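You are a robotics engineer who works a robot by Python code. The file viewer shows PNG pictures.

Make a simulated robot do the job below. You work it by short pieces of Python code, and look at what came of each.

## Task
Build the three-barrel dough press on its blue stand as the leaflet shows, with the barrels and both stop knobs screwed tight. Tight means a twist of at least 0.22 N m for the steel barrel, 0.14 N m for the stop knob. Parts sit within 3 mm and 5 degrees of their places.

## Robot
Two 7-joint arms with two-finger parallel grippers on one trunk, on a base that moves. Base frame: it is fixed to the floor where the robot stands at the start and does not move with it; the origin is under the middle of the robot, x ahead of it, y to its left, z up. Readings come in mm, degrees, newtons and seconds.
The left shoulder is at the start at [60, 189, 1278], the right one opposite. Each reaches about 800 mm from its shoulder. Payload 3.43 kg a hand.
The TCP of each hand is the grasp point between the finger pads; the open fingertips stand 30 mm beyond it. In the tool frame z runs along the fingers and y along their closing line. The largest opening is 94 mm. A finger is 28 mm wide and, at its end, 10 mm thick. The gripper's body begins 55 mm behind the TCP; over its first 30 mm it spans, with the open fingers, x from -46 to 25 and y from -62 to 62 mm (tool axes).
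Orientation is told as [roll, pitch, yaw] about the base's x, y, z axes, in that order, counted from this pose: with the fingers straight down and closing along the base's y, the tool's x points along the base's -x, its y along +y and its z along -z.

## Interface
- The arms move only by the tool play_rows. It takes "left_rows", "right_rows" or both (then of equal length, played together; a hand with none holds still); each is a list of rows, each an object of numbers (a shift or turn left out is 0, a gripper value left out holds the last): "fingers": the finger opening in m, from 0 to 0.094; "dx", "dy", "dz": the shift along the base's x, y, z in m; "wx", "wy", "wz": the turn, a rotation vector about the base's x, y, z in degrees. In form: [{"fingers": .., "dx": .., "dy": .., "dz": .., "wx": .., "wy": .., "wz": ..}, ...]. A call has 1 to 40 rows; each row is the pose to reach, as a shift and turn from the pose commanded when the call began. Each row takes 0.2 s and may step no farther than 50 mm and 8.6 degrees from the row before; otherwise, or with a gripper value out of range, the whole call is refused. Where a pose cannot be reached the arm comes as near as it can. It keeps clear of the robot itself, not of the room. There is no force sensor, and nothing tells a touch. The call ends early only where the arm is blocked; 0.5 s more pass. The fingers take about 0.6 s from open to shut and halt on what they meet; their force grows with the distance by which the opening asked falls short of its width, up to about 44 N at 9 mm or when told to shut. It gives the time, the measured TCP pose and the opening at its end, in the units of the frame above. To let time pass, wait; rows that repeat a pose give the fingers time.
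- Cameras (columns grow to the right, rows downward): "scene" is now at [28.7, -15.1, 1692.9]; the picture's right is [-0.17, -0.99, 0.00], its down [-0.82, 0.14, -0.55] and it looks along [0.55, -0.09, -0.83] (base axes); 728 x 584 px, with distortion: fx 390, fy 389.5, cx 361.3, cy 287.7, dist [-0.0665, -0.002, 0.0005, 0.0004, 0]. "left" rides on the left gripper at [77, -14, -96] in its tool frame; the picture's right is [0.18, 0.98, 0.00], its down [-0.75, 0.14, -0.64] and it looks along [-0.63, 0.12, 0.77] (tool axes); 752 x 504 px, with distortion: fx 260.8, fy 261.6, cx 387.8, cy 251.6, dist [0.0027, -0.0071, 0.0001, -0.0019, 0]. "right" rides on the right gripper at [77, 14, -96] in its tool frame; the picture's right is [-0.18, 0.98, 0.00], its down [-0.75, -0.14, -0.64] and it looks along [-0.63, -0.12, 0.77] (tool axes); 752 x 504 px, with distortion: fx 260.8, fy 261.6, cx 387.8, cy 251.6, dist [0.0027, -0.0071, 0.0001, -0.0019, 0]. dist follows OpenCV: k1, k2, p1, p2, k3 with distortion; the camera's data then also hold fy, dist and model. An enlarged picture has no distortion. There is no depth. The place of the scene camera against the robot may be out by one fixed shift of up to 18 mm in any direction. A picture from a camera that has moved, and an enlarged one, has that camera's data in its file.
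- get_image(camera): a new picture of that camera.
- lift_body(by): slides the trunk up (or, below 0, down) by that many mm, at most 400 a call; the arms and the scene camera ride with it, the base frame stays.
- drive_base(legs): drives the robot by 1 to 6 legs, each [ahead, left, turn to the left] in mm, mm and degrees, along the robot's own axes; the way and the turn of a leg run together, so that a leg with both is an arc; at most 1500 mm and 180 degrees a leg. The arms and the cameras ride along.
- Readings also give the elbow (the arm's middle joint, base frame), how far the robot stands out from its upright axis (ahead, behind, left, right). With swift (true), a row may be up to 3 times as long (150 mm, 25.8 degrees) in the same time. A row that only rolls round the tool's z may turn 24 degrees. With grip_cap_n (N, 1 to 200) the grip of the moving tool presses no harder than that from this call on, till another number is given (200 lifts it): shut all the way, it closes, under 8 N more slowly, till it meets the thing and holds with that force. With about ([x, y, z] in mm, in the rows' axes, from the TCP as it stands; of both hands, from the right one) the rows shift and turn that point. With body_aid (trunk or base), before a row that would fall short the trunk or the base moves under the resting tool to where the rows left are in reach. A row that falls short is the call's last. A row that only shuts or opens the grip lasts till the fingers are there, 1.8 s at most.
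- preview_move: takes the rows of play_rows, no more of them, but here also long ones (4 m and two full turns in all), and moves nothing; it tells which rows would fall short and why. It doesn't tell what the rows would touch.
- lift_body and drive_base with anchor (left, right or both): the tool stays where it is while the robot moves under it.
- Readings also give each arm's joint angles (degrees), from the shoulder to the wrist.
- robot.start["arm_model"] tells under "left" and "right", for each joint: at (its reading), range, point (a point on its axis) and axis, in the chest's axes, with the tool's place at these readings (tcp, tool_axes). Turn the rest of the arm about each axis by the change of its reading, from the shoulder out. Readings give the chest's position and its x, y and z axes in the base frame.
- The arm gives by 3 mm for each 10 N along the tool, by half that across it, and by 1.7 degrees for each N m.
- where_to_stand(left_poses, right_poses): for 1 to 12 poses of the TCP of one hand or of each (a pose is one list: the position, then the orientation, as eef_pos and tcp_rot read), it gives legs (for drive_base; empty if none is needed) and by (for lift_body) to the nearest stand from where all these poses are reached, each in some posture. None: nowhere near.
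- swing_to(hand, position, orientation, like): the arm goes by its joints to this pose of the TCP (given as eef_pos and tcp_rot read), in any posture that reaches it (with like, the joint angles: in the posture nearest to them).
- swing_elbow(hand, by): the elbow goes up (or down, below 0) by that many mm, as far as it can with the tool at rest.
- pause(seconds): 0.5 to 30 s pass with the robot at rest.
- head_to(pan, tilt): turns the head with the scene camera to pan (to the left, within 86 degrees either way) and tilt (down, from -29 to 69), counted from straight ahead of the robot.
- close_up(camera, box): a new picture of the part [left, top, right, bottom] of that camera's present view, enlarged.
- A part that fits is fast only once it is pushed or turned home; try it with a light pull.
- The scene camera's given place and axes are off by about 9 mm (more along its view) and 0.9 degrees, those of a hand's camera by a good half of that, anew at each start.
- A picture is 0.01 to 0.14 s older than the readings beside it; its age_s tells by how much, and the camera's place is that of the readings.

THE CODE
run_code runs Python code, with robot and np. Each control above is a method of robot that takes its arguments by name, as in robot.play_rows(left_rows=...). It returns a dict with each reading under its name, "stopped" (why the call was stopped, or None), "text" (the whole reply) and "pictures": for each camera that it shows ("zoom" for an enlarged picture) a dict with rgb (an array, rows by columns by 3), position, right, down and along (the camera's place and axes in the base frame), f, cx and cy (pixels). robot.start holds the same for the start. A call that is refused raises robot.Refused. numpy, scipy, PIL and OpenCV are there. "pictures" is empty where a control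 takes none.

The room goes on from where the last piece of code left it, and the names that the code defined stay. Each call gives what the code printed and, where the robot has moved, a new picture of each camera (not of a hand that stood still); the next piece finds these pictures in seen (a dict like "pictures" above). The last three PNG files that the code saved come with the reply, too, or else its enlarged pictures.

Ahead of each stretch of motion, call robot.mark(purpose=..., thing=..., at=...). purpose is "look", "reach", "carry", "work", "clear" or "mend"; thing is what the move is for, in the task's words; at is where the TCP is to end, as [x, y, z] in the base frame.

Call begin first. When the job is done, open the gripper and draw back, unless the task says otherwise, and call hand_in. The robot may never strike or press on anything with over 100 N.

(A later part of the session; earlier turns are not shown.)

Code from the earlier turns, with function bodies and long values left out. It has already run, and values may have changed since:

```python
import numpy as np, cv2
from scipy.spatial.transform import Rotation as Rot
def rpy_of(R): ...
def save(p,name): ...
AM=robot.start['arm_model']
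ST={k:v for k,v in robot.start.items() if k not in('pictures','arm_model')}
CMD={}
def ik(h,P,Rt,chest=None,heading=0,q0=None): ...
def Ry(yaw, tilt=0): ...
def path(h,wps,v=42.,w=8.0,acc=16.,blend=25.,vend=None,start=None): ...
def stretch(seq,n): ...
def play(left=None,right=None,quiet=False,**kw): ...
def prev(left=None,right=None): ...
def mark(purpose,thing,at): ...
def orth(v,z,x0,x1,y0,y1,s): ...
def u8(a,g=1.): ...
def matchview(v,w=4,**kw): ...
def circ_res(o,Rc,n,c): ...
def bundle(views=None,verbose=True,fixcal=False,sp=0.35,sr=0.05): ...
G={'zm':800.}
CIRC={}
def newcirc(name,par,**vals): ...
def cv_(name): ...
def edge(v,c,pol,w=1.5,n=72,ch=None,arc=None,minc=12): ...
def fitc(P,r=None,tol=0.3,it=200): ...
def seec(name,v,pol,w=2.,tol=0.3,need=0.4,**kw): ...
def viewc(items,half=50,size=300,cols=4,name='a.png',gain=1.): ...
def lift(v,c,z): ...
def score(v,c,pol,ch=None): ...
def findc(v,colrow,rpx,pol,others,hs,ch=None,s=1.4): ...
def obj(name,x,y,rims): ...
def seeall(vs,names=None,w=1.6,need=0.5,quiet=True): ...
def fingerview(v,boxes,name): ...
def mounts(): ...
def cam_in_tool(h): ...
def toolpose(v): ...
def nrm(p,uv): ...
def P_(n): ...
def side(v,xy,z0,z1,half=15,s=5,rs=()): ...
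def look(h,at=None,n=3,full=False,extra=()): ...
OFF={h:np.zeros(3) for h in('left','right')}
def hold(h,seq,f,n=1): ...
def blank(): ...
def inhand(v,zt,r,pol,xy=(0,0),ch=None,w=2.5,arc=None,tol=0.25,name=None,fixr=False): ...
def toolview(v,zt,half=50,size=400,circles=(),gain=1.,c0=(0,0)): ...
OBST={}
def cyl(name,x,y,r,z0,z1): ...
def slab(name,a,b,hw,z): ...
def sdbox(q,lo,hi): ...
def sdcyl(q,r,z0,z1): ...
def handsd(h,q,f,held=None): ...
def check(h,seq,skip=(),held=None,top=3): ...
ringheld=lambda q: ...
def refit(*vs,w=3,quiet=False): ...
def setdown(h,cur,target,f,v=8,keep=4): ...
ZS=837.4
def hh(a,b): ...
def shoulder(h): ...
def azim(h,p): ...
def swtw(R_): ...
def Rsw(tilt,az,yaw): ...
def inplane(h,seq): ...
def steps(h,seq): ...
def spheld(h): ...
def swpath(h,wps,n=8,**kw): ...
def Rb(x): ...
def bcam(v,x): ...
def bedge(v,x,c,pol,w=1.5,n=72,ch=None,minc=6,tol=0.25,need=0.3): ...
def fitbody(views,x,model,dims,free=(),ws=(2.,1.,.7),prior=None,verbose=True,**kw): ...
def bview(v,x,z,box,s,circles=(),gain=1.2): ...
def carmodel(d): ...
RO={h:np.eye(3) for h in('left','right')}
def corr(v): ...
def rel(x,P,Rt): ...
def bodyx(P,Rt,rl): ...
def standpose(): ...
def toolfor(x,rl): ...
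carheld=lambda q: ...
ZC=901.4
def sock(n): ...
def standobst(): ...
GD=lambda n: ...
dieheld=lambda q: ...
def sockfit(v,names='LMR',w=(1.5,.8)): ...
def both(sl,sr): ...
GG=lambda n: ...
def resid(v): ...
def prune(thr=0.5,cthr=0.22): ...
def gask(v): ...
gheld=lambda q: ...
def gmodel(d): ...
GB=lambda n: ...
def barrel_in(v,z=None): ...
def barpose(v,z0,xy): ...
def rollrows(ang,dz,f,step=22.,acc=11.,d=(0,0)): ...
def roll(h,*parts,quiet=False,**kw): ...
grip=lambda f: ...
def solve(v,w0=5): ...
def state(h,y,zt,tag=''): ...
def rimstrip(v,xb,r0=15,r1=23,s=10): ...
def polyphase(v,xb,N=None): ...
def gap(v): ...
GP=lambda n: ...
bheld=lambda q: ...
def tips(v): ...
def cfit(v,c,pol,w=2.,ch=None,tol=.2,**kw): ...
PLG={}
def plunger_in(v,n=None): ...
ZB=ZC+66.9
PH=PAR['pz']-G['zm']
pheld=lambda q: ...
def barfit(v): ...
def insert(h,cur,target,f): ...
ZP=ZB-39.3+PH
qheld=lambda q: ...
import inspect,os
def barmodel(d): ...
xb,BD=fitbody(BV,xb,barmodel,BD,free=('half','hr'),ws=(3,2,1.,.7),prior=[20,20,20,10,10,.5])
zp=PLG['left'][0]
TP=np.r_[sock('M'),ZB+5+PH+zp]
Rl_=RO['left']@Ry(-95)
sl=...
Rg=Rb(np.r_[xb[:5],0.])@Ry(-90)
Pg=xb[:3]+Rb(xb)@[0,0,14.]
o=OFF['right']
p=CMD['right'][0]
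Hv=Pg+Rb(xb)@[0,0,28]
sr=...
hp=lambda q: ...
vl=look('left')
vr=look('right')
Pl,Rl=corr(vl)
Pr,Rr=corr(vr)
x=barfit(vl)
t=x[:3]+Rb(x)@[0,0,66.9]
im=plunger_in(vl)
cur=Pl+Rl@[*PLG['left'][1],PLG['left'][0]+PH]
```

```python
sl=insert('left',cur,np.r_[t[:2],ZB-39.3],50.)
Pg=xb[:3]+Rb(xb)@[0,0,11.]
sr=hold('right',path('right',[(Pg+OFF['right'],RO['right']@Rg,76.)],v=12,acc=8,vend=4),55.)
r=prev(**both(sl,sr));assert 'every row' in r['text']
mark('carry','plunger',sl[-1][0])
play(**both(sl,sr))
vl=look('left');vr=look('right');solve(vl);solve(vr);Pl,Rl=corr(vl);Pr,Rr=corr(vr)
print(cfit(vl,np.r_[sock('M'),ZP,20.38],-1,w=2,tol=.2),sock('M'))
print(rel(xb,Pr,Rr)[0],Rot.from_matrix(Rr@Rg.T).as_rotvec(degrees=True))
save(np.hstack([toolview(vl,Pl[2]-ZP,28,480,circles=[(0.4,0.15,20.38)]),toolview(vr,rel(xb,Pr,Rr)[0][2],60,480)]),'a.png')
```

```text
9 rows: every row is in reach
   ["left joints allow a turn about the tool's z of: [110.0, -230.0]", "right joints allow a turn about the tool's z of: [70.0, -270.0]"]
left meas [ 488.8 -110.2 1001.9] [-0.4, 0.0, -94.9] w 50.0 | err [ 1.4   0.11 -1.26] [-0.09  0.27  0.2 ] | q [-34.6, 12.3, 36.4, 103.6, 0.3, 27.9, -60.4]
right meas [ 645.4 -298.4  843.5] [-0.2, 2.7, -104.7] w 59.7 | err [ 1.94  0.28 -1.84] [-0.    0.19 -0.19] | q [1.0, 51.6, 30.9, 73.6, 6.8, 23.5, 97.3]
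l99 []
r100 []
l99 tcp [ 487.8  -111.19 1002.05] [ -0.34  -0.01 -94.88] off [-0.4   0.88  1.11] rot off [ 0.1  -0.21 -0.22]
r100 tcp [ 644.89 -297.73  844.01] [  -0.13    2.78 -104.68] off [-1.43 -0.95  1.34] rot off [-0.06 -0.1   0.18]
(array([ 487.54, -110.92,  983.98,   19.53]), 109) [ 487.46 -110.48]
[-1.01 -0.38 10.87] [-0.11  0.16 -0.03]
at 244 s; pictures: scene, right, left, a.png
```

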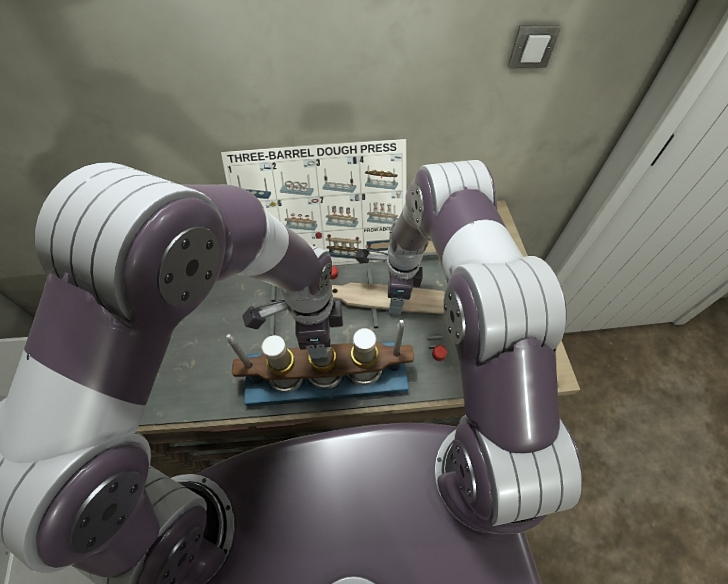

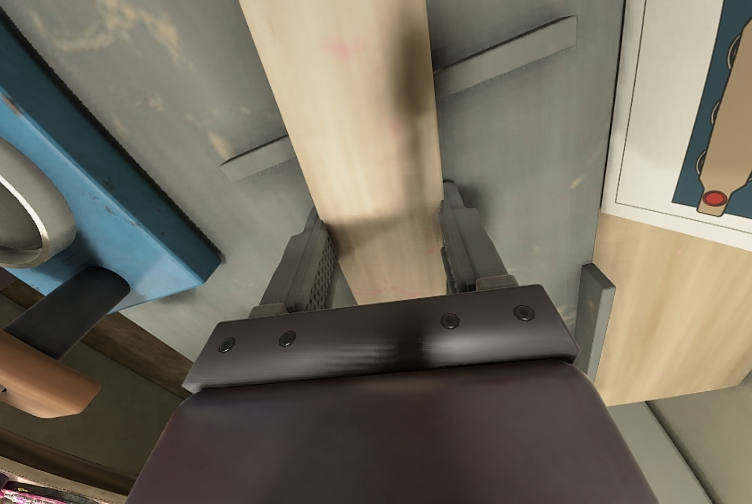

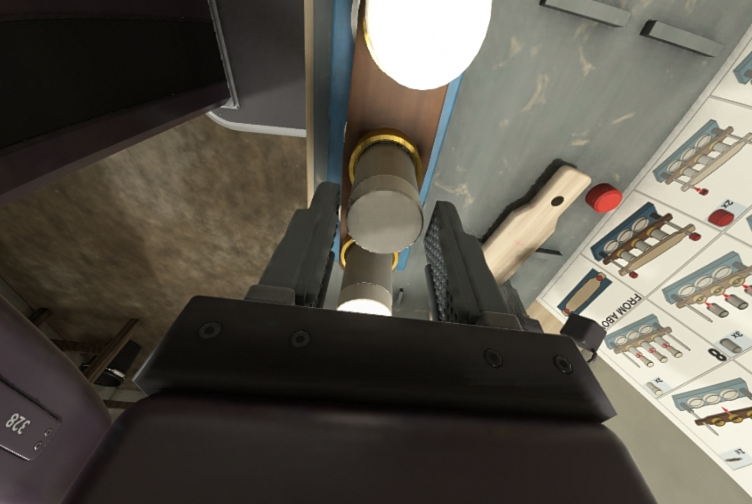

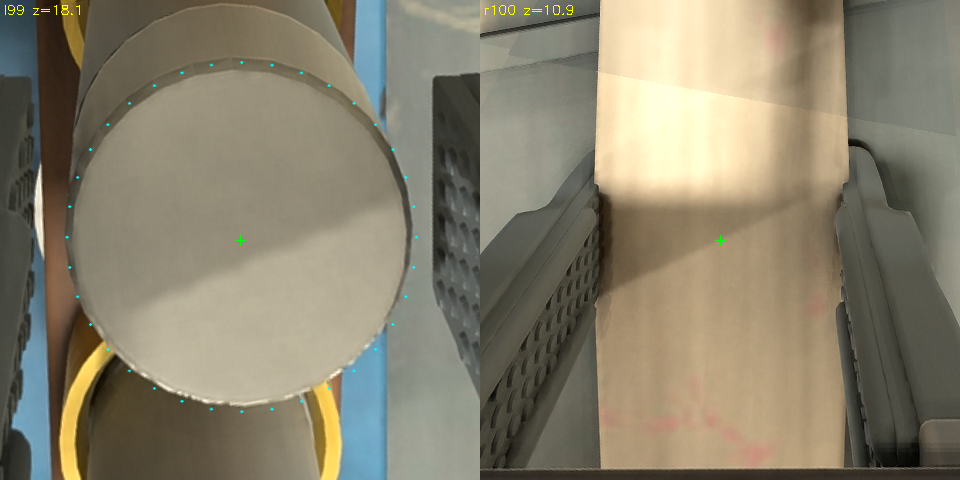

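```python
cyl('PM',*sock('M'),20.5,968,985)
KV1=['s1','s2','r71','r85','r86','r87','r92','r96','l97','l99'];KV2=['s1','s2','s63','r0','r1','r2','r3','r5','r24','r59']
viewc([(v,[748,-157,832],'k1',30) for v in KV1]+[(v,[487,-364,832],'k2',30) for v in KV2],size=240,cols=5)
print(np.array(AM['right']['range']).T)
for h,P in (('right',[487.6,-109.2,1085]),('right',[500,36,1057]),('right',[500,36,1075]),('right',[500,36,1090]),('right',[475,-254,1085]),('right',[748,-157,843]),('right',[748,-157,870]),('left',[748,-157,843]),('left',[500,36,1085])):
    q,e,e2=ik(h,P,Ry(-95));print(h,P,q.round(1),round(e,1),round(e2,1))
print(ST['chest position'],{k:v for k,v in ST.items() if 'out' in k or 'stand' in k})
```

```text
[[-129.  -18.  -26.    2. -164. -115. -172.]
 [ 129.  155.   95.  147.  164.   55.  172.]]
right [487.6, -109.2, 1085] [-35.    6.6  24.6 108.3  -0.1  40.5 129.9] 0.0 0.0
right [500, 36, 1057] [-49.8  27.3  21.5  83.   -0.   48.1 144.7] 0.0 0.0
right [500, 36, 1075] [-49.8  26.   20.4  82.9  -0.   50.7 144.7] 0.0 0.0
right [500, 36, 1090] [-49.8  25.   19.5  82.6  -0.   52.9 144.6] 0.0 0.0
right [475, -254, 1085] [ -9.9  -3.7  24.9 123.6  -0.   35.1 104.8] 0.0 0.0
right [748, -157, 843] [-15.   82.4   6.6  38.9  -0.   52.1 109.9] 0.0 0.0
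right [748, -157, 870] [-15.   76.9   8.4  42.2  -0.   52.5 109.9] 0.0 0.0
left [748, -157, 843] [-23.8  96.1 -12.3  38.3   0.   55.  -71.1] 5.0 2.8
left [500, 36, 1085] [ -8.4  -3.9  31.1 114.6   0.   38.2 -86.5] 0.0 0.0
[157.0, -110.2, 1197.2] {'stands out': [546.0, 242.0, 279.0, 256.0]}
at 244 s; pictures: a.png
```

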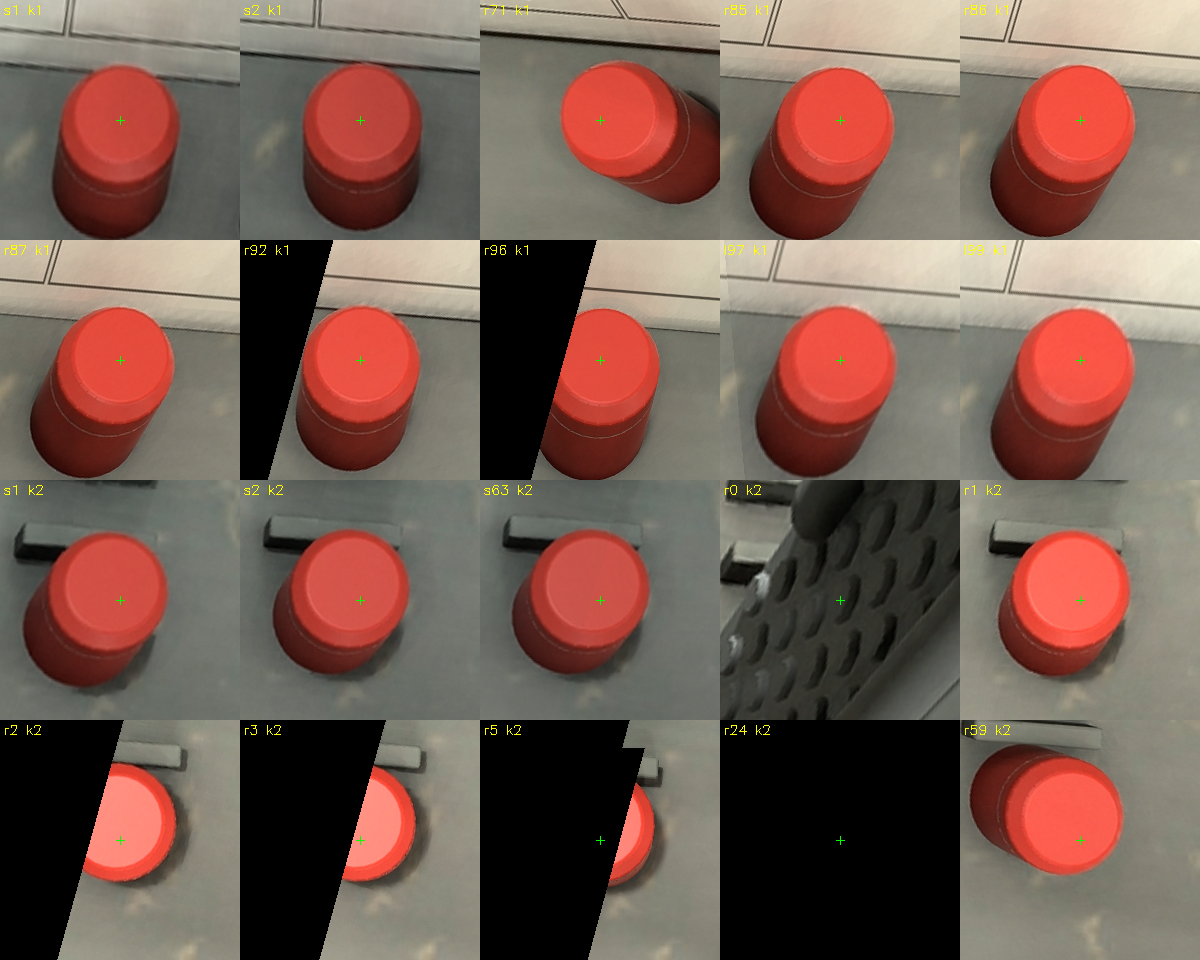

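```python
tc,Rm=cam_in_tool('left')
def pix(P,Rt,X):
    q=(Rt.T@(np.array(X,float)-P)-tc)@Rm;return (q[:2]/q[2]*261+[388,252]).round()
for P in ([600,200,1060],[620,170,1060],[560,220,1060],[640,150,1050]):
    for yaw in(-95,-70,-50):
        P=np.array(P,float);print(P,yaw,[pix(P,Ry(yaw),[500,36,z]) for z in(1058,1036,1000)],ik('left',P,Ry(yaw))[0].round()[5])
RB=rel(xb,Pr,Rr);print(RB[0],Rot.from_matrix(RB[1]).as_euler('ZXY',degrees=True))
RB=(RB[0]*[1,0,1]+[0,.15,0],RB[1])
print(standpose(),P_('tL'),P_('tR'),cv_('tL'),cv_('tR'))
vs=look('scene',extra=[([500,36,1036],6),([475,-254,1036],6)]);solve(vs);tips(vs);blank()
```

```text
[ 600.  200. 1060.] -95 [array([251., 387.]), array([261., 362.]), array([274., 328.])] 44.0
[ 600.  200. 1060.] -70 [array([143., 348.]), array([163., 321.]), array([191., 286.])] 44.0
[ 600.  200. 1060.] -50 [array([ 34., 285.]), array([ 71., 258.]), array([118., 225.])] 44.0
[ 620.  170. 1060.] -95 [array([215., 369.]), array([228., 343.]), array([246., 309.])] 46.0
[ 620.  170. 1060.] -70 [array([104., 316.]), array([131., 289.]), array([166., 254.])] 46.0
[ 620.  170. 1060.] -50 [array([ -9., 233.]), array([ 40., 209.]), array([ 99., 179.])] 46.0
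[ 560.  220. 1060.] -95 [array([301., 398.]), array([307., 374.]), array([315., 341.])] 41.0
[ 560.  220. 1060.] -70 [array([202., 373.]), array([216., 347.]), array([235., 313.])] 41.0
[ 560.  220. 1060.] -50 [array([108., 331.]), array([133., 304.]), array([166., 269.])] 41.0
[ 640.  150. 1050.] -95 [array([168., 368.]), array([187., 340.]), array([212., 302.])] 46.0
[ 640.  150. 1050.] -70 [array([ 36., 300.]), array([ 75., 270.]), array([124., 233.])] 46.0
[ 640.  150. 1050.] -50 [array([-111.,  186.]), array([-35., 162.]), array([ 50., 137.])] 46.0
[-1.01 -0.38 10.87] [ -90.04   -0.15 -179.7 ]
(array([ 487.58, -109.46]), np.float64(-4.801459373306273), np.float64(291.6590569358508)) [499.78  35.86] [ 475.37 -254.78] [ 499.78   35.86 1036.49    3.  ] [ 475.37 -254.78 1036.49    3.  ]
s101 []
drop s101 13;s101 tL (array([-0.05, -0.44]), np.float64(3.0), 104)
s101 tR (array([ 0.01, -0.43]), np.float64(3.02), 120)
at 244 s; pictures: z.png
```

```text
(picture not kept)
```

```python
TH=14.5
c,yw,_=standpose();c=c+[0,-.3]
XH=np.r_[c,1036.5+7+TH,yw,0,0];Ph,Rh=toolfor(XH,RB);print(Ph,rpy_of(Rh))
o=OFF['right'];p=CMD['right'][0];Rt_=RO['right']@Rh
sr=path('right',[(p+[0,0,50],),(np.r_[600,-230,1040],Rt_),(np.r_[560,-160,Ph[2]+16],),(Ph+o+[0,0,14],),(Ph+o,)],v=36,acc=10,vend=6,blend=25)
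p=CMD['left'][0]
sl=path('left',[(p+[0,0,45],),(np.r_[560,-40,1062],),(np.r_[610,220,1060],Ry(-52))],v=44,acc=16,blend=25)
def hb(q):
    b=(q-RB[0])@RB[1];return sdbox(b,[-33,-180,-TH],[33,180,0])
check('left',sl,top=4);check('right',sr,held=hb,skip=('bar',),top=6);hh(sl,sr);print(steps('left',sl),steps('right',sr))
# bar against the left hand
n=max(len(sl),len(sr));B=np.array([[x,y,z] for x in(-33,0,33) for y in np.linspace(-180,180,19) for z in(-TH,0)])@RB[1].T+RB[0]
print([round(min(d.min() for d in handsd('left',(q+B@S.T-p)@R_,f).values())) for (p,R_,f),(q,S,g) in zip(stretch(sl,n),stretch(sr,n))])
r=prev(left=sl,right=sr);blank()
```

```text
[ 487.46 -108.71 1068.87] [  0.3   -0.15 -94.84]
left 13 rows; clear: [((4.2, 'tip', 0), 'PM'), ((7.6, 'tip', 0), 'BM'), ((26.7, 'finger', 6), 'postL'), ((40.4, 'tip', 3), 'PL')]
right 17 rows; clear: [((6.9, 'held', 16), 'postL'), ((7.1, 'held', 16), 'postR'), ((16.6, 'held', 0), 'k1'), ((54.1, 'tip', 16), 'PM'), ((58.4, 'held', 16), 'PL'), ((58.5, 'held', 16), 'PR')]
hands gap 105.7
(np.float64(40.7), np.float64(6.6)) (np.float64(34.1), np.float64(2.1))
[186, 190, 179, 141, 105, 90, 99, 110, 117, 118, 121, 124, 119, 114, 113, 116, 117]
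17 rows: every row is in reach
at 244 s; pictures: scene, z.png
```

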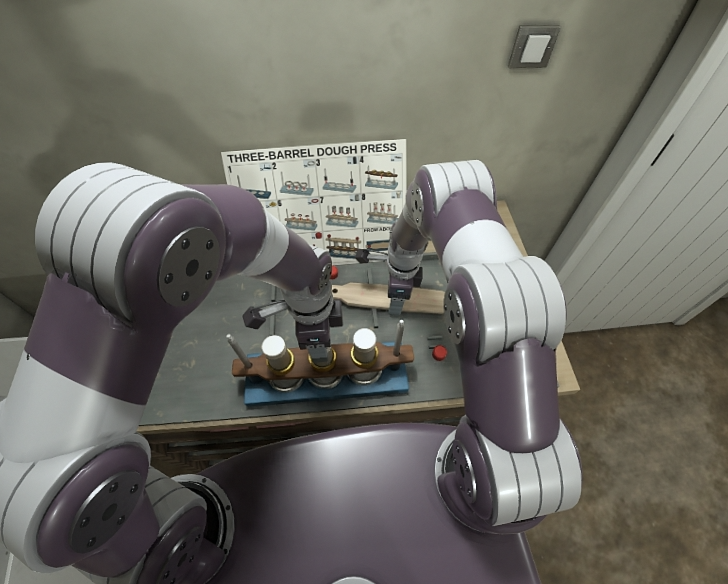

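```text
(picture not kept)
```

```python
mark('carry','press bar',sr[-1][0])
play(left=sl,right=sr);OBST.pop('bar')
hL=np.r_[P_('tL'),1050];hR=np.r_[P_('tR'),1050]
vs=look('scene',extra=[(hL,6),(hR,6)]);vl=look('left',extra=[(hL,5)]);vr=look('right',extra=[(hL,4)])
for v in(vs,vl,vr): solve(v)
Pr,Rr=corr(vr);corr(vl)
x0=bodyx(Pr,Rr,RB);print(x0)
for v in(vs,vl,vr): tips(v)
xh,_=fitbody([vs,vl,vr],x0,barmodel,BD,ws=(3,1.5,.7),prior=[2,2,.5,1,.5,.3])
viewc([(v,[*P_(n),xh[2],6.67],n,30) for v in(vs,vl) for n in('tL','tR')],size=300,cols=4)
```

```text
["left joints allow a turn about the tool's z of: [100.0, -240.0]", "right joints allow a turn about the tool's z of: [40.0, -300.0]"]
left meas [ 610.   220.4 1059. ] [-0.4, 0.1, -52.0] w 50.0 | err [ 0.   0.4 -1. ] [-0.17  0.38  0.  ] | q [19.6, 22.0, 25.2, 86.4, 0.0, 46.5, -71.6]
right meas [ 487.5 -108.1 1069.1] [0.2, -0.1, -94.7] w 59.7 | err [ 1.47  1.55 -1.11] [ 0.11  0.19 -0.04] | q [-35.1, 6.3, 28.5, 107.0, -0.4, 38.0, 130.1]
s102 []
drop s102 0;drop s102 8;drop s102 13;l103 []
r104 []
r104 tcp [ 487.07 -108.11 1069.51] [  0.29  -0.16 -94.81] off [-1.04 -1.54  0.7 ] rot off [-0.04 -0.11  0.15]
l103 tcp [ 609.96  219.69 1058.16] [ -0.38   0.08 -52.09] off [0.04 0.31 1.84] rot off [ 0.17 -0.35  0.09]
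[ 487.19 -109.17 1058.64   -4.77   -0.01    0.  ]
s102 tL None
s102 tR None
l103 tL None
l103 tR None
r104 tL None
r104 tR None
pose [ 486.95 -108.72 1059.33   -4.88   -0.31    0.01] +- [0.26 0.13 0.49 0.11 0.18 0.28] {} rms 0.13
   {'s102': ['hL:72', 'hR:72'], 'l103': ['hL:72'], 'r104': []}
at 248 s; pictures: scene, right, left, a.png
```

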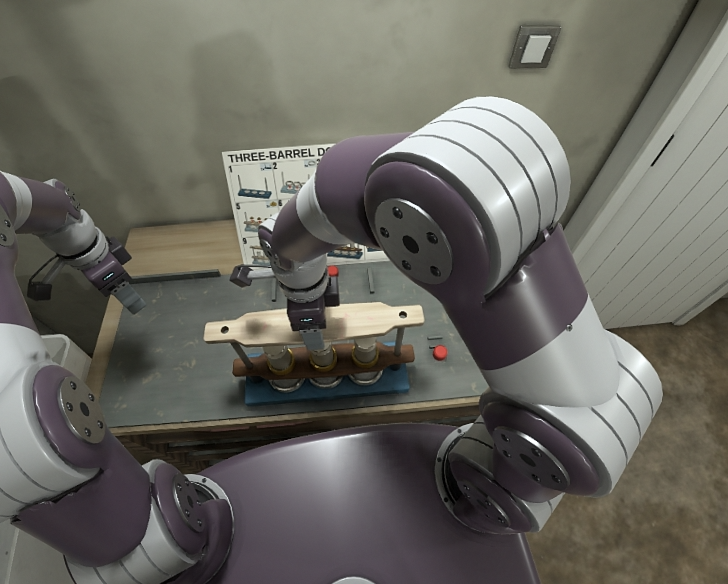

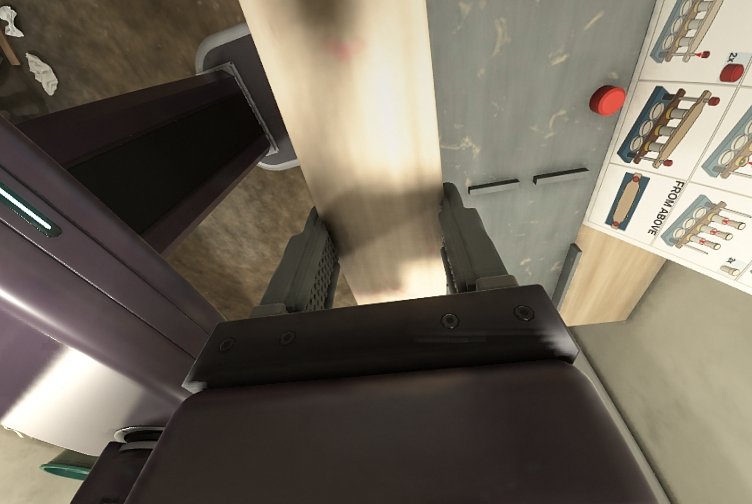

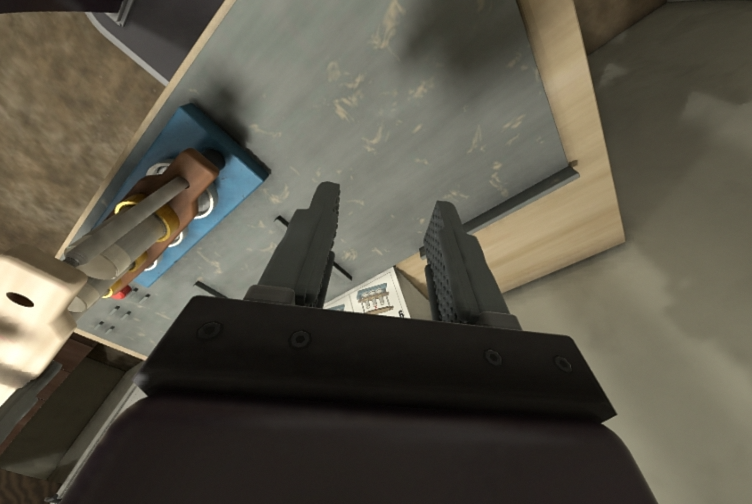

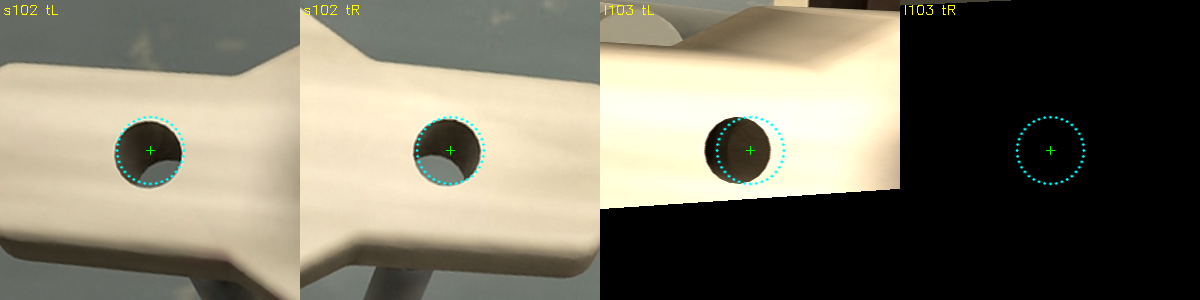

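```python
def shift(v1,v2,z,box,s=4):
    a=orth(v1,z,*box,s).mean(2).astype(np.float32);b=orth(v2,z,*box,s).mean(2).astype(np.float32)
    f=lambda a:cv2.GaussianBlur(np.log(a+8),(0,0),1.5)-cv2.GaussianBlur(np.log(a+8),(0,0),8)
    M=np.eye(2,3,dtype=np.float32);cc,M=cv2.findTransformECC(f(a),f(b),M,cv2.MOTION_TRANSLATION,(3,100,1e-5),None,1)
    return np.round([-M[1,2]/s,-M[0,2]/s,cc],2)
print(shift('s101',vs,ZS,(430,470,20,80)),shift('s101',vs,ZS,(410,450,-300,-240)),shift('s101',vs,ZC,(470,500,45,80)),shift('s101',vs,ZC,(445,475,-300,-265)))
for n,sg in(('tL',1),('tR',-1)):
    hc=xh[:3]+Rb(xh)@[0,sg*BD['half'],0];print(n,hc,hc[:2]-P_(n))
for v in ('l97','l99','r92','r96','s63','s101'):
    tips(v)
save(np.hstack([side(v,P_(n),990,1065,12,7,rs=(4,6)) for v,n in(('s101','tL'),(vs,'tL'),(vl,'tL'),('s101','tR'),(vs,'tR'))]),'a.png')
```

```text
[0.12 0.3  0.89] [ 0.02 -0.24  0.87] [-0.05 -0.09  0.93] [-0.    0.13  0.94]
tL [ 499.36   36.45 1058.54] [-0.43  0.61]
tR [ 474.55 -253.88 1060.11] [-0.82  0.92]
l97 tL None
l97 tR None
l99 tL None
l99 tR None
r92 tL None
r92 tR None
r96 tL None
r96 tR None
s63 tL (array([0.1 , 0.07]), np.float64(3.17), 16)
s63 tR (array([0.07, 0.04]), np.float64(3.01), 120)
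s101 tL (array([-0.05, -0.44]), np.float64(3.0), 107)
s101 tR (array([ 0.  , -0.42]), np.float64(3.02), 120)
at 248 s; pictures: a.png
```

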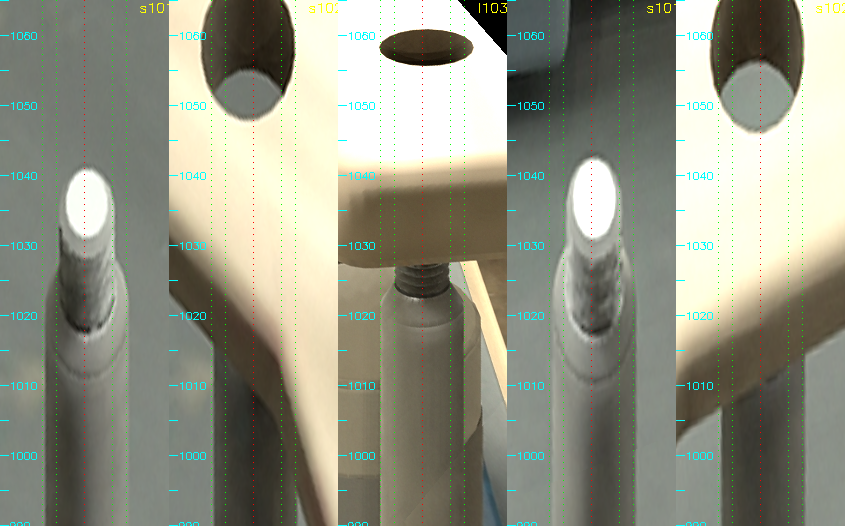

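```python
TL=np.array([499.74,35.5]);TR=np.array([475.38,-255.12]);c=(TL+TR)/2;u=TL-TR;yw=np.degrees(np.arctan2(-u[0],u[1]))
RB=rel(xh,Pr,Rr);print(RB[0])
def barcmd(zu):
    P,R_=toolfor(np.r_[c,zu+TH,yw,0,0],RB);return P+OFF['right'],RO['right']@R_
P1,R1=barcmd(1039);P2,_=barcmd(1012)
sr=path('right',[(P1,R1),(P2,)],v=7,acc=4,vend=4,blend=2)
mark('carry','press bar',barcmd(984.8)[0])
play(right=sr)
e=np.array(ST['right_eef_pos'])-P2;print('err',e)
vs=look('scene',extra=[(np.r_[TL,1026],6),(np.r_[TR,1026],6)]);vl=look('left',extra=[(np.r_[TL,1026],5)]);vr=look('right')
for v in(vs,vl,vr): solve(v)
Pr,Rr=corr(vr);x0=bodyx(Pr,Rr,RB);print(x0);tips(vs)
xh2,_=fitbody([vs,vl],x0,barmodel,BD,ws=(1.5,.7),prior=[2,2,.5,1,.5,.3])
viewc([(v,[*P,xh2[2],6.67],n,30) for v in(vs,vl) for n,P in(('tL',TL),('tR',TR))][:3],size=300,cols=3)
```

```text
[-0.58 -0.12 10.18]
   ["right joints allow a turn about the tool's z of: [40.0, -300.0]"]
right meas [ 487.2 -108.9 1037.1] [0.2, 0.3, -94.7] w 59.7 | err [ 0.57  1.9  -0.28] [ 0.2   0.2  -0.13] | q [-34.7, 9.4, 31.4, 106.8, 0.2, 32.0, 129.1]
err [ 0.57  1.9  -0.28]
s105 []
drop s105 1;drop s105 8;drop s105 13;l106 []
r107 []
r107 tcp [ 488.09 -109.09 1036.77] [  0.25   0.29 -94.78] off [-1.47 -1.71  0.61] rot off [-0.19 -0.15  0.21]
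[ 487.98 -109.62 1026.58   -4.85    0.14    0.05]
s105 tL (array([-0.08, -0.18]), np.float64(2.9), 117)
s105 tR (array([ 0.08, -0.1 ]), np.float64(2.93), 120)
pose [ 487.97 -109.31 1026.71   -4.85    0.19    0.06] +- [0.19 0.1  0.38 0.08 0.14 0.29] {} rms 0.08
   {'s105': ['hL:59', 'hR:58'], 'l106': ['hL:62']}
at 250 s; pictures: scene, right, a.png
```

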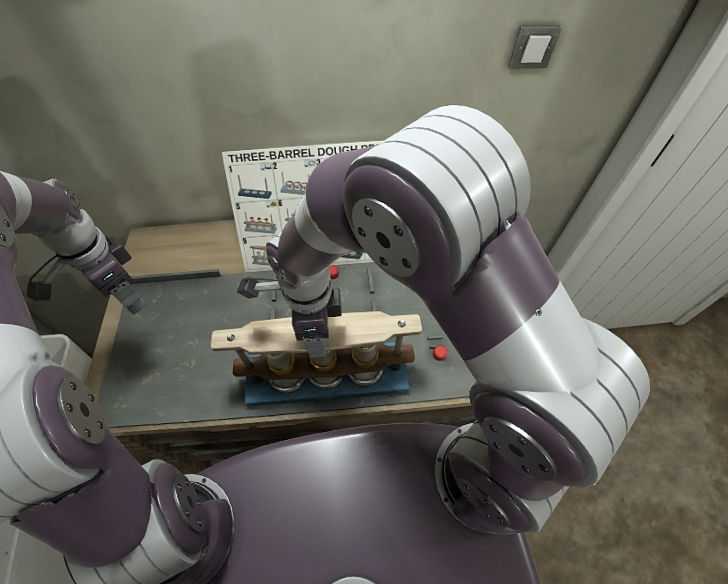

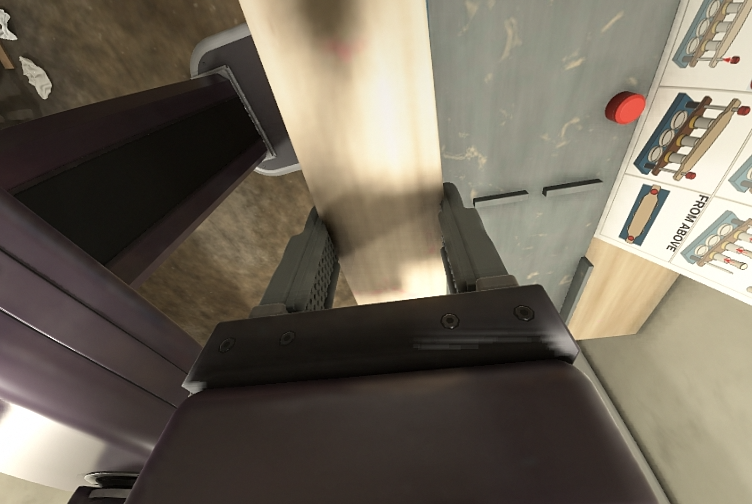

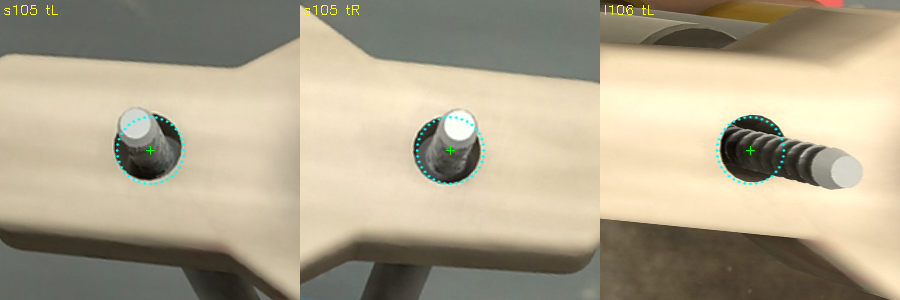

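```python
c=c+[0.1,0.25];RB=rel(xh2,Pr,Rr)
P3,R3=barcmd(984.8)
sr=hold('right',path('right',[(P3,R3)],v=10,acc=6,vend=2.5),80.)
mark('carry','press bar',P3)
play(right=sr)
vs=look('scene',extra=[(np.r_[TL,1020],6),(np.r_[TR,1020],6),([490,-360,830],6)]);vl=look('left',extra=[(np.r_[TL,1026],6)]);vr=look('right',extra=[([748,-157,825],6)])
for v in(vs,vl,vr): solve(v)
Pr,Rr=corr(vr);x0=bodyx(Pr,Rr,RB);print(x0);tips(vs);tips(vl)
xh3,_=fitbody([vs,vl],x0,barmodel,BD,ws=(1.5,.7),prior=[2,2,.5,1,.5,.3])
save(np.hstack([side(v,P,975,1045,20,10,rs=(4,6)) for v,P in((vl,TL),(vs,TL),(vs,TR))]),'a.png')
```

```text
["right joints allow a turn about the tool's z of: [40.0, -300.0]"]
right meas [ 488.7 -110.7 1009.8] [0.5, 0.1, -94.7] w 79.5 | err [ 2.39  0.31 -0.17] [ 0.17 -0.04 -0.19] | q [-34.8, 12.4, 33.8, 106.0, -0.5, 27.3, 129.9]
s108 []
drop s108 2;drop s108 5;drop s108 7;drop s108 8;drop s108 13;l109 []
drop s108 0;r110 []
r110 tcp [ 487.78 -110.05 1009.48] [  0.48   0.09 -94.8 ] off [-1.47 -0.96  0.49] rot off [-0.16  0.02  0.29]
[ 487.69 -110.31  999.42   -4.87   -0.01   -0.18]
s108 tL (array([-0.12, -0.26]), np.float64(3.0), 103)
s108 tR (array([ 0.08, -0.25]), np.float64(3.01), 120)
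l109 tL (array([ 0.16, -0.18]), np.float64(2.96), 120)
l109 tR None
pose [ 487.06 -110.18  999.14   -4.93   -0.34   -0.18] +- [0.24 0.13 0.51 0.1  0.19 0.29] {} rms 0.22
   {'s108': ['hL:42', 'hR:52'], 'l109': ['hL:39']}
at 252 s; pictures: scene, right, a.png
```

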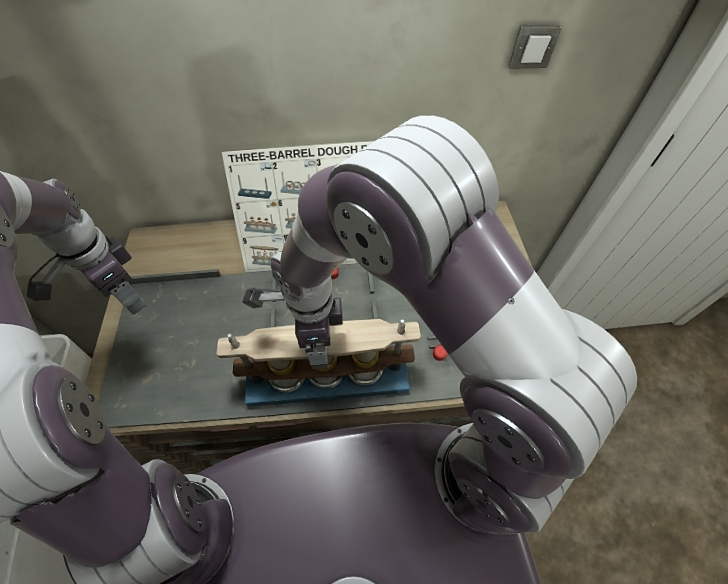

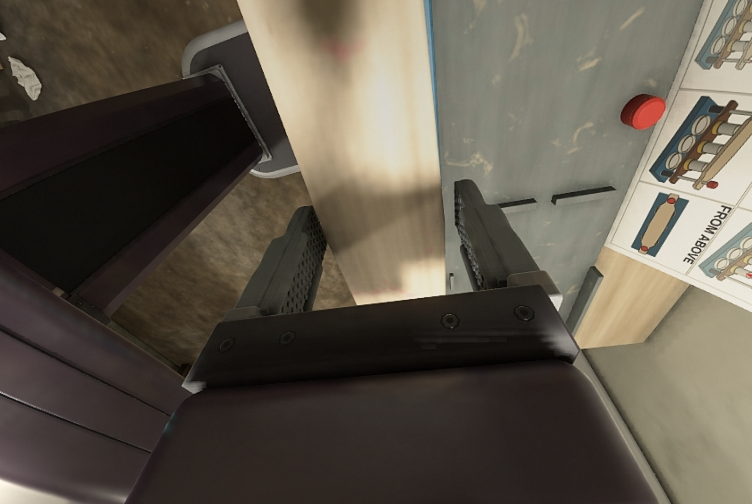

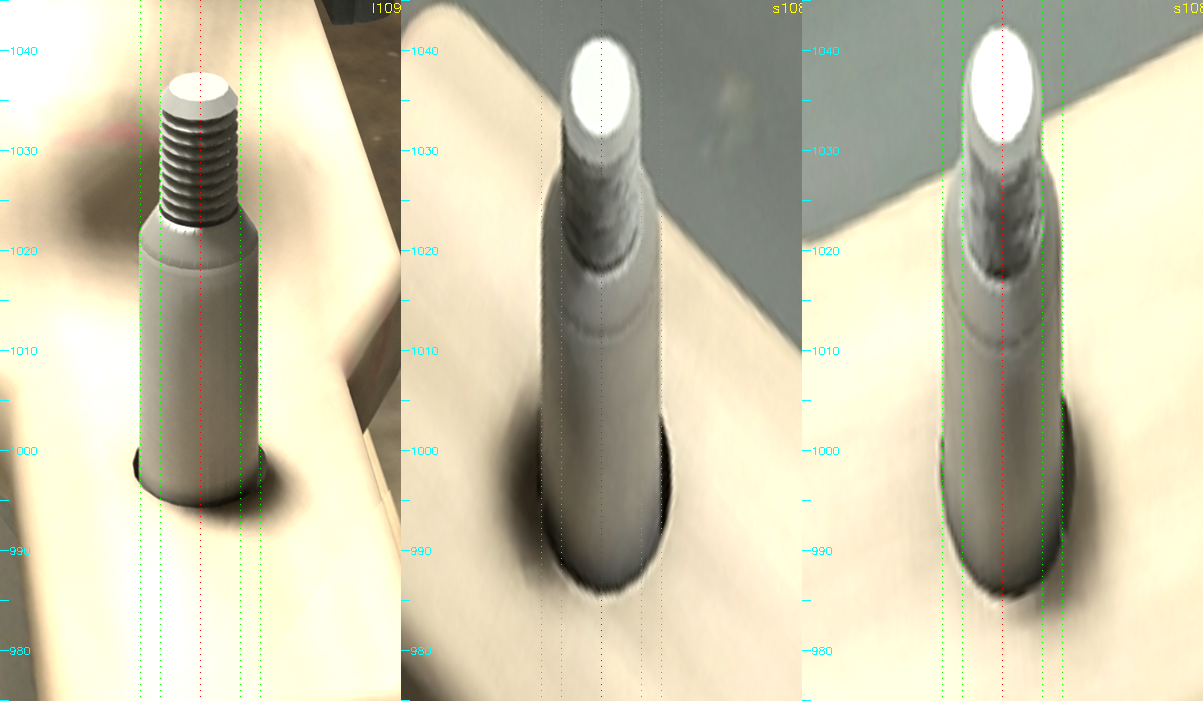

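```python
slab('bar2',TL+(TL-TR)*.115,TR-(TL-TR)*.115,32,999)
def km(d): return {'t':((0,0,0,d['r']),-1,None)}
KD={'r':12.2}
xk1,d1=fitbody(['s1','s2','r71','r85','r86','r87','r92','l97','l99','r104','r107',vr],[748.7,-157.5,830.5,0,0,0],km,KD,free=('r',),ws=(1.5,1,.7),prior=[5,5,5,.01,.01,.01],minc=3)
xk2,d2=fitbody(['s1','s2','s63','r1','r2','r59','s101',vs],[490.3,-360.5,830.5,0,0,0],km,KD,free=('r',),ws=(1.5,1,.7),prior=[5,5,5,.01,.01,.01],minc=3)
viewc([(v,[*xk1[:3],d1['r']],'k1',24) for v in('s2','r71','r87',vr)]+[(v,[*xk2[:3],d2['r']],'k2',24) for v in('s2','r1','r2','r59')],size=300,cols=4)
save(np.hstack([side(v,P[:2],795,845,20,8,rs=(15,)) for v,P in(('r71',xk1),('r87',xk1),(vr,xk1),('r59',xk2))]),'b.png')
```

```text
pose [ 750.49 -157.84  830.38   -0.      0.     -0.  ] +- [0.07 0.04 0.08 0.01 0.01 0.01] {'r': 11.61} rms 0.29
   {'s1': ['t:61'], 's2': ['t:72'], 'r71': ['t:72'], 'r85': ['t:69'], 'r86': ['t:63'], 'r87': ['t:66'], 'r92': ['t:72'], 'l97': ['t:56'], 'l99': ['t:51'], 'r104': ['t:66'], 'r107': ['t:64'], 'r110': ['t:64']}
pose [ 491.81 -362.66  830.21    0.     -0.     -0.  ] +- [0.05 0.06 0.13 0.01 0.01 0.01] {'r': 11.6} rms 0.15
   {'s1': ['t:71'], 's2': ['t:72'], 's63': ['t:72'], 'r1': ['t:72'], 'r2': ['t:45'], 'r59': ['t:63'], 's101': ['t:72'], 's108': ['t:59']}
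at 252 s; pictures: a.png, b.png
```

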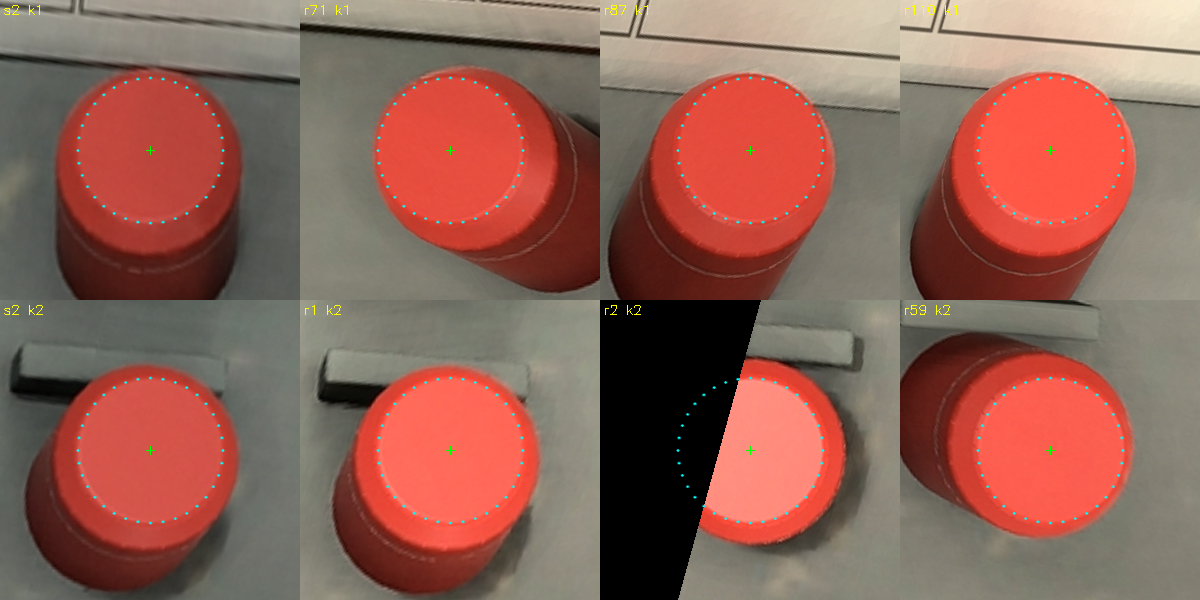

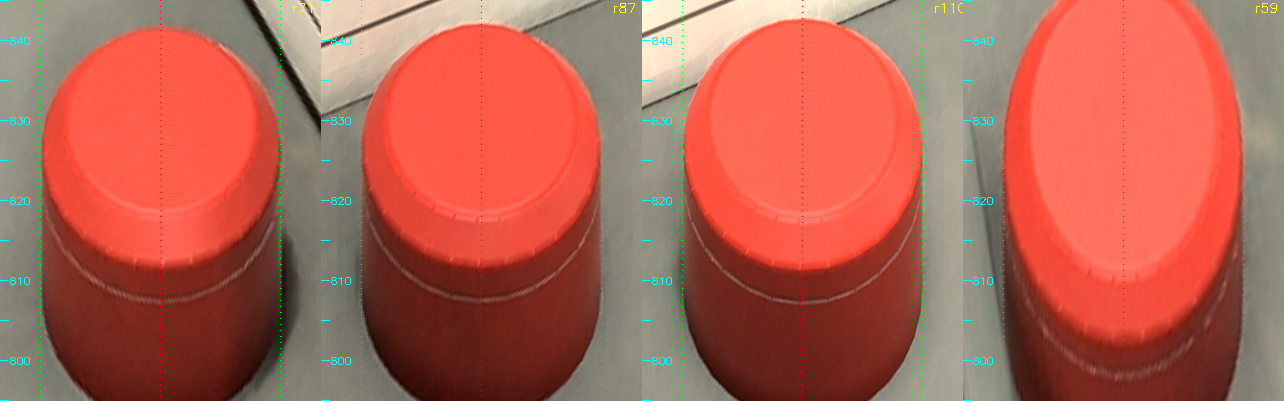

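```python
ims=[]
for z in(809.4,814,818):
    row=[]
    for v in('s2','r1','r2','r59'):
        im=u8(orth(v,z,470,550,-402,-322,3.5))
        for x in range(470,551,10): cv2.line(im,(0,int((550-x)*3.5)),(279,int((550-x)*3.5)),(0,255,255),1) if x in(510,520) else None
        cv2.putText(im,'%s %g'%(v,z),(3,14),0,.45,(255,255,0),1);row.append(im)
    ims.append(np.hstack(row))
save(np.vstack(ims),'a.png')
```

```text
at 252 s; pictures: a.png
```

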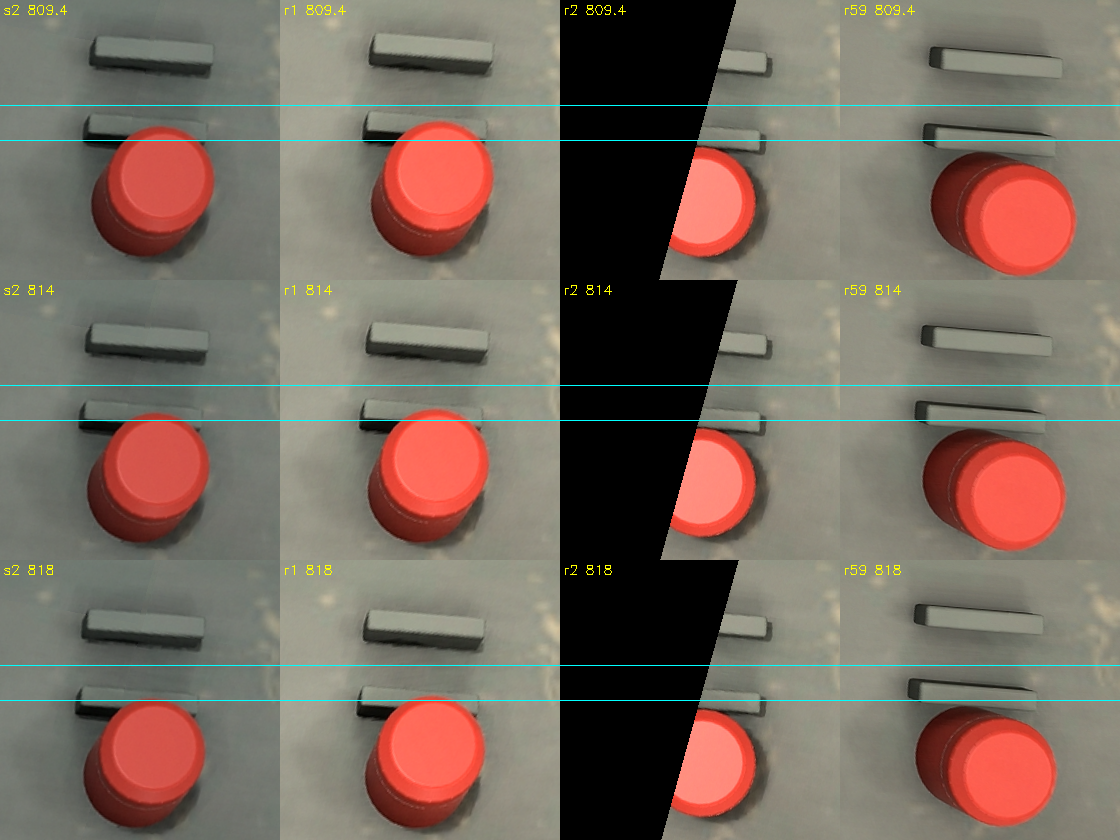

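```python
cyl('k1',*xk1[:2],14.9,809.4,830.3);cyl('k2',*xk2[:2],14.9,809.4,830.3);slab('railk',(511,-344),(509,-379),3,817.5)
print(OBST['leaflet'].min(0),OBST['leaflet'].max(0))
KH=20.9;GK1=np.r_[xk1[:2],G['zm']+33.6]
o=OFF['right']*[1,.5,1.5];p=CMD['right'][0];Rk=Ry(-6)
sr=path('right',[(p+[0,0,42],),(np.r_[590,-130,1035],Ry(-66),60.),(GK1+o+[-22,4,85],Ry(-14),48.),(GK1+o+[0,0,26],Rk)],v=42,acc=14,vend=7,blend=28)
check('right',sr,top=6);print(steps('right',sr));hh([CMD['left']],sr)
q=None
for p_,R_,f in sr: q,e,e2=ik('right',p_,R_,q0=q);print(round(q[5],1),end=' ')
r=prev(right=sr);blank()
```

```text
[ 759.5 -366.   811. ] [ 946.   62. 1068.]
right 17 rows; clear: [((6.3, 'tip', 1), 'bar2'), ((12.5, 'tip', 16), 'k1'), ((19.0, 'tip', 0), 'PM'), ((23.3, 'tip', 0), 'BM'), ((26.9, 'tip', 16), 'leaflet'), ((43.1, 'tip', 4), 'PR')]
(np.float64(29.8), np.float64(8.0))
hands gap 167.8
28.6 31.9 35.1 36.7 38.7 40.7 41.3 41.8 42.7 44.1 46.0 48.3 50.0 51.0 51.9 52.6 53.0 17 rows: every row is in reach
at 252 s; pictures: scene, z.png
```

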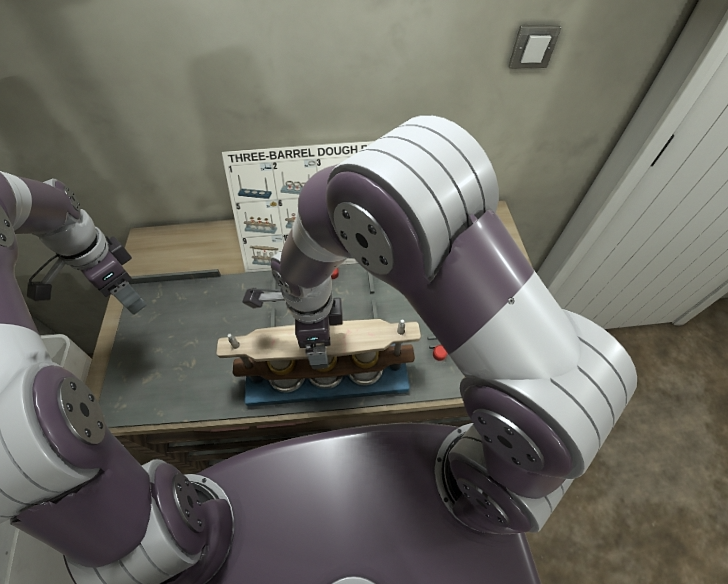

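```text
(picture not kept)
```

```python
sr=path('right',[(p+[0,0,52],),(np.r_[590,-130,1040],Ry(-66),60.),(GK1+o+[-22,4,85],Ry(-14),48.),(GK1+o+[0,0,26],Rk)],v=42,acc=14,vend=7,blend=26)
check('right',sr,top=3)
mark('reach','stop knob',GK1)
play(right=sr)
vr=look('right',extra=[(xk1[:3],6)]);solve(vr);Pr,Rr=corr(vr)
xk,_=fitbody([vr],xk1,km,d1,ws=(1.5,.7),prior=[3,3,.05,.01,.01,.01],minc=3)
q=Rr.T@(xk[:3]-Pr);print(q)
save(toolview(vr,q[2],40,480,circles=[(q[0],q[1],11.6)]),'a.png')
```

```text
right 18 rows; clear: [((7.5, 'tip', 1), 'bar2'), ((12.5, 'tip', 17), 'k1'), ((19.0, 'tip', 0), 'PM')]
   ["right joints allow a turn about the tool's z of: [150.0, -190.0]"]
right meas [ 750.4 -157.9  868.7] [-0.2, 0.3, -6.0] w 48.7 | err [ 1.38  0.42 -1.11] [-0.17  0.32  0.  ] | q [-14.9, 77.2, 9.1, 40.2, 0.0, 53.8, 20.9]
r111 []
r111 tcp [ 750.78 -157.36  869.13] [-0.08  0.41 -6.29] off [-1.76 -0.95  0.68] rot off [ 0.03 -0.42  0.29]
pose [ 751.53 -158.71  830.38   -0.      0.     -0.  ] +- [0.09 0.08 0.05 0.01 0.01 0.01] {} rms 0.24
   {'r111': ['t:69']}
[-1.17 -1.21 38.75]
at 257 s; pictures: scene, right, a.png
```

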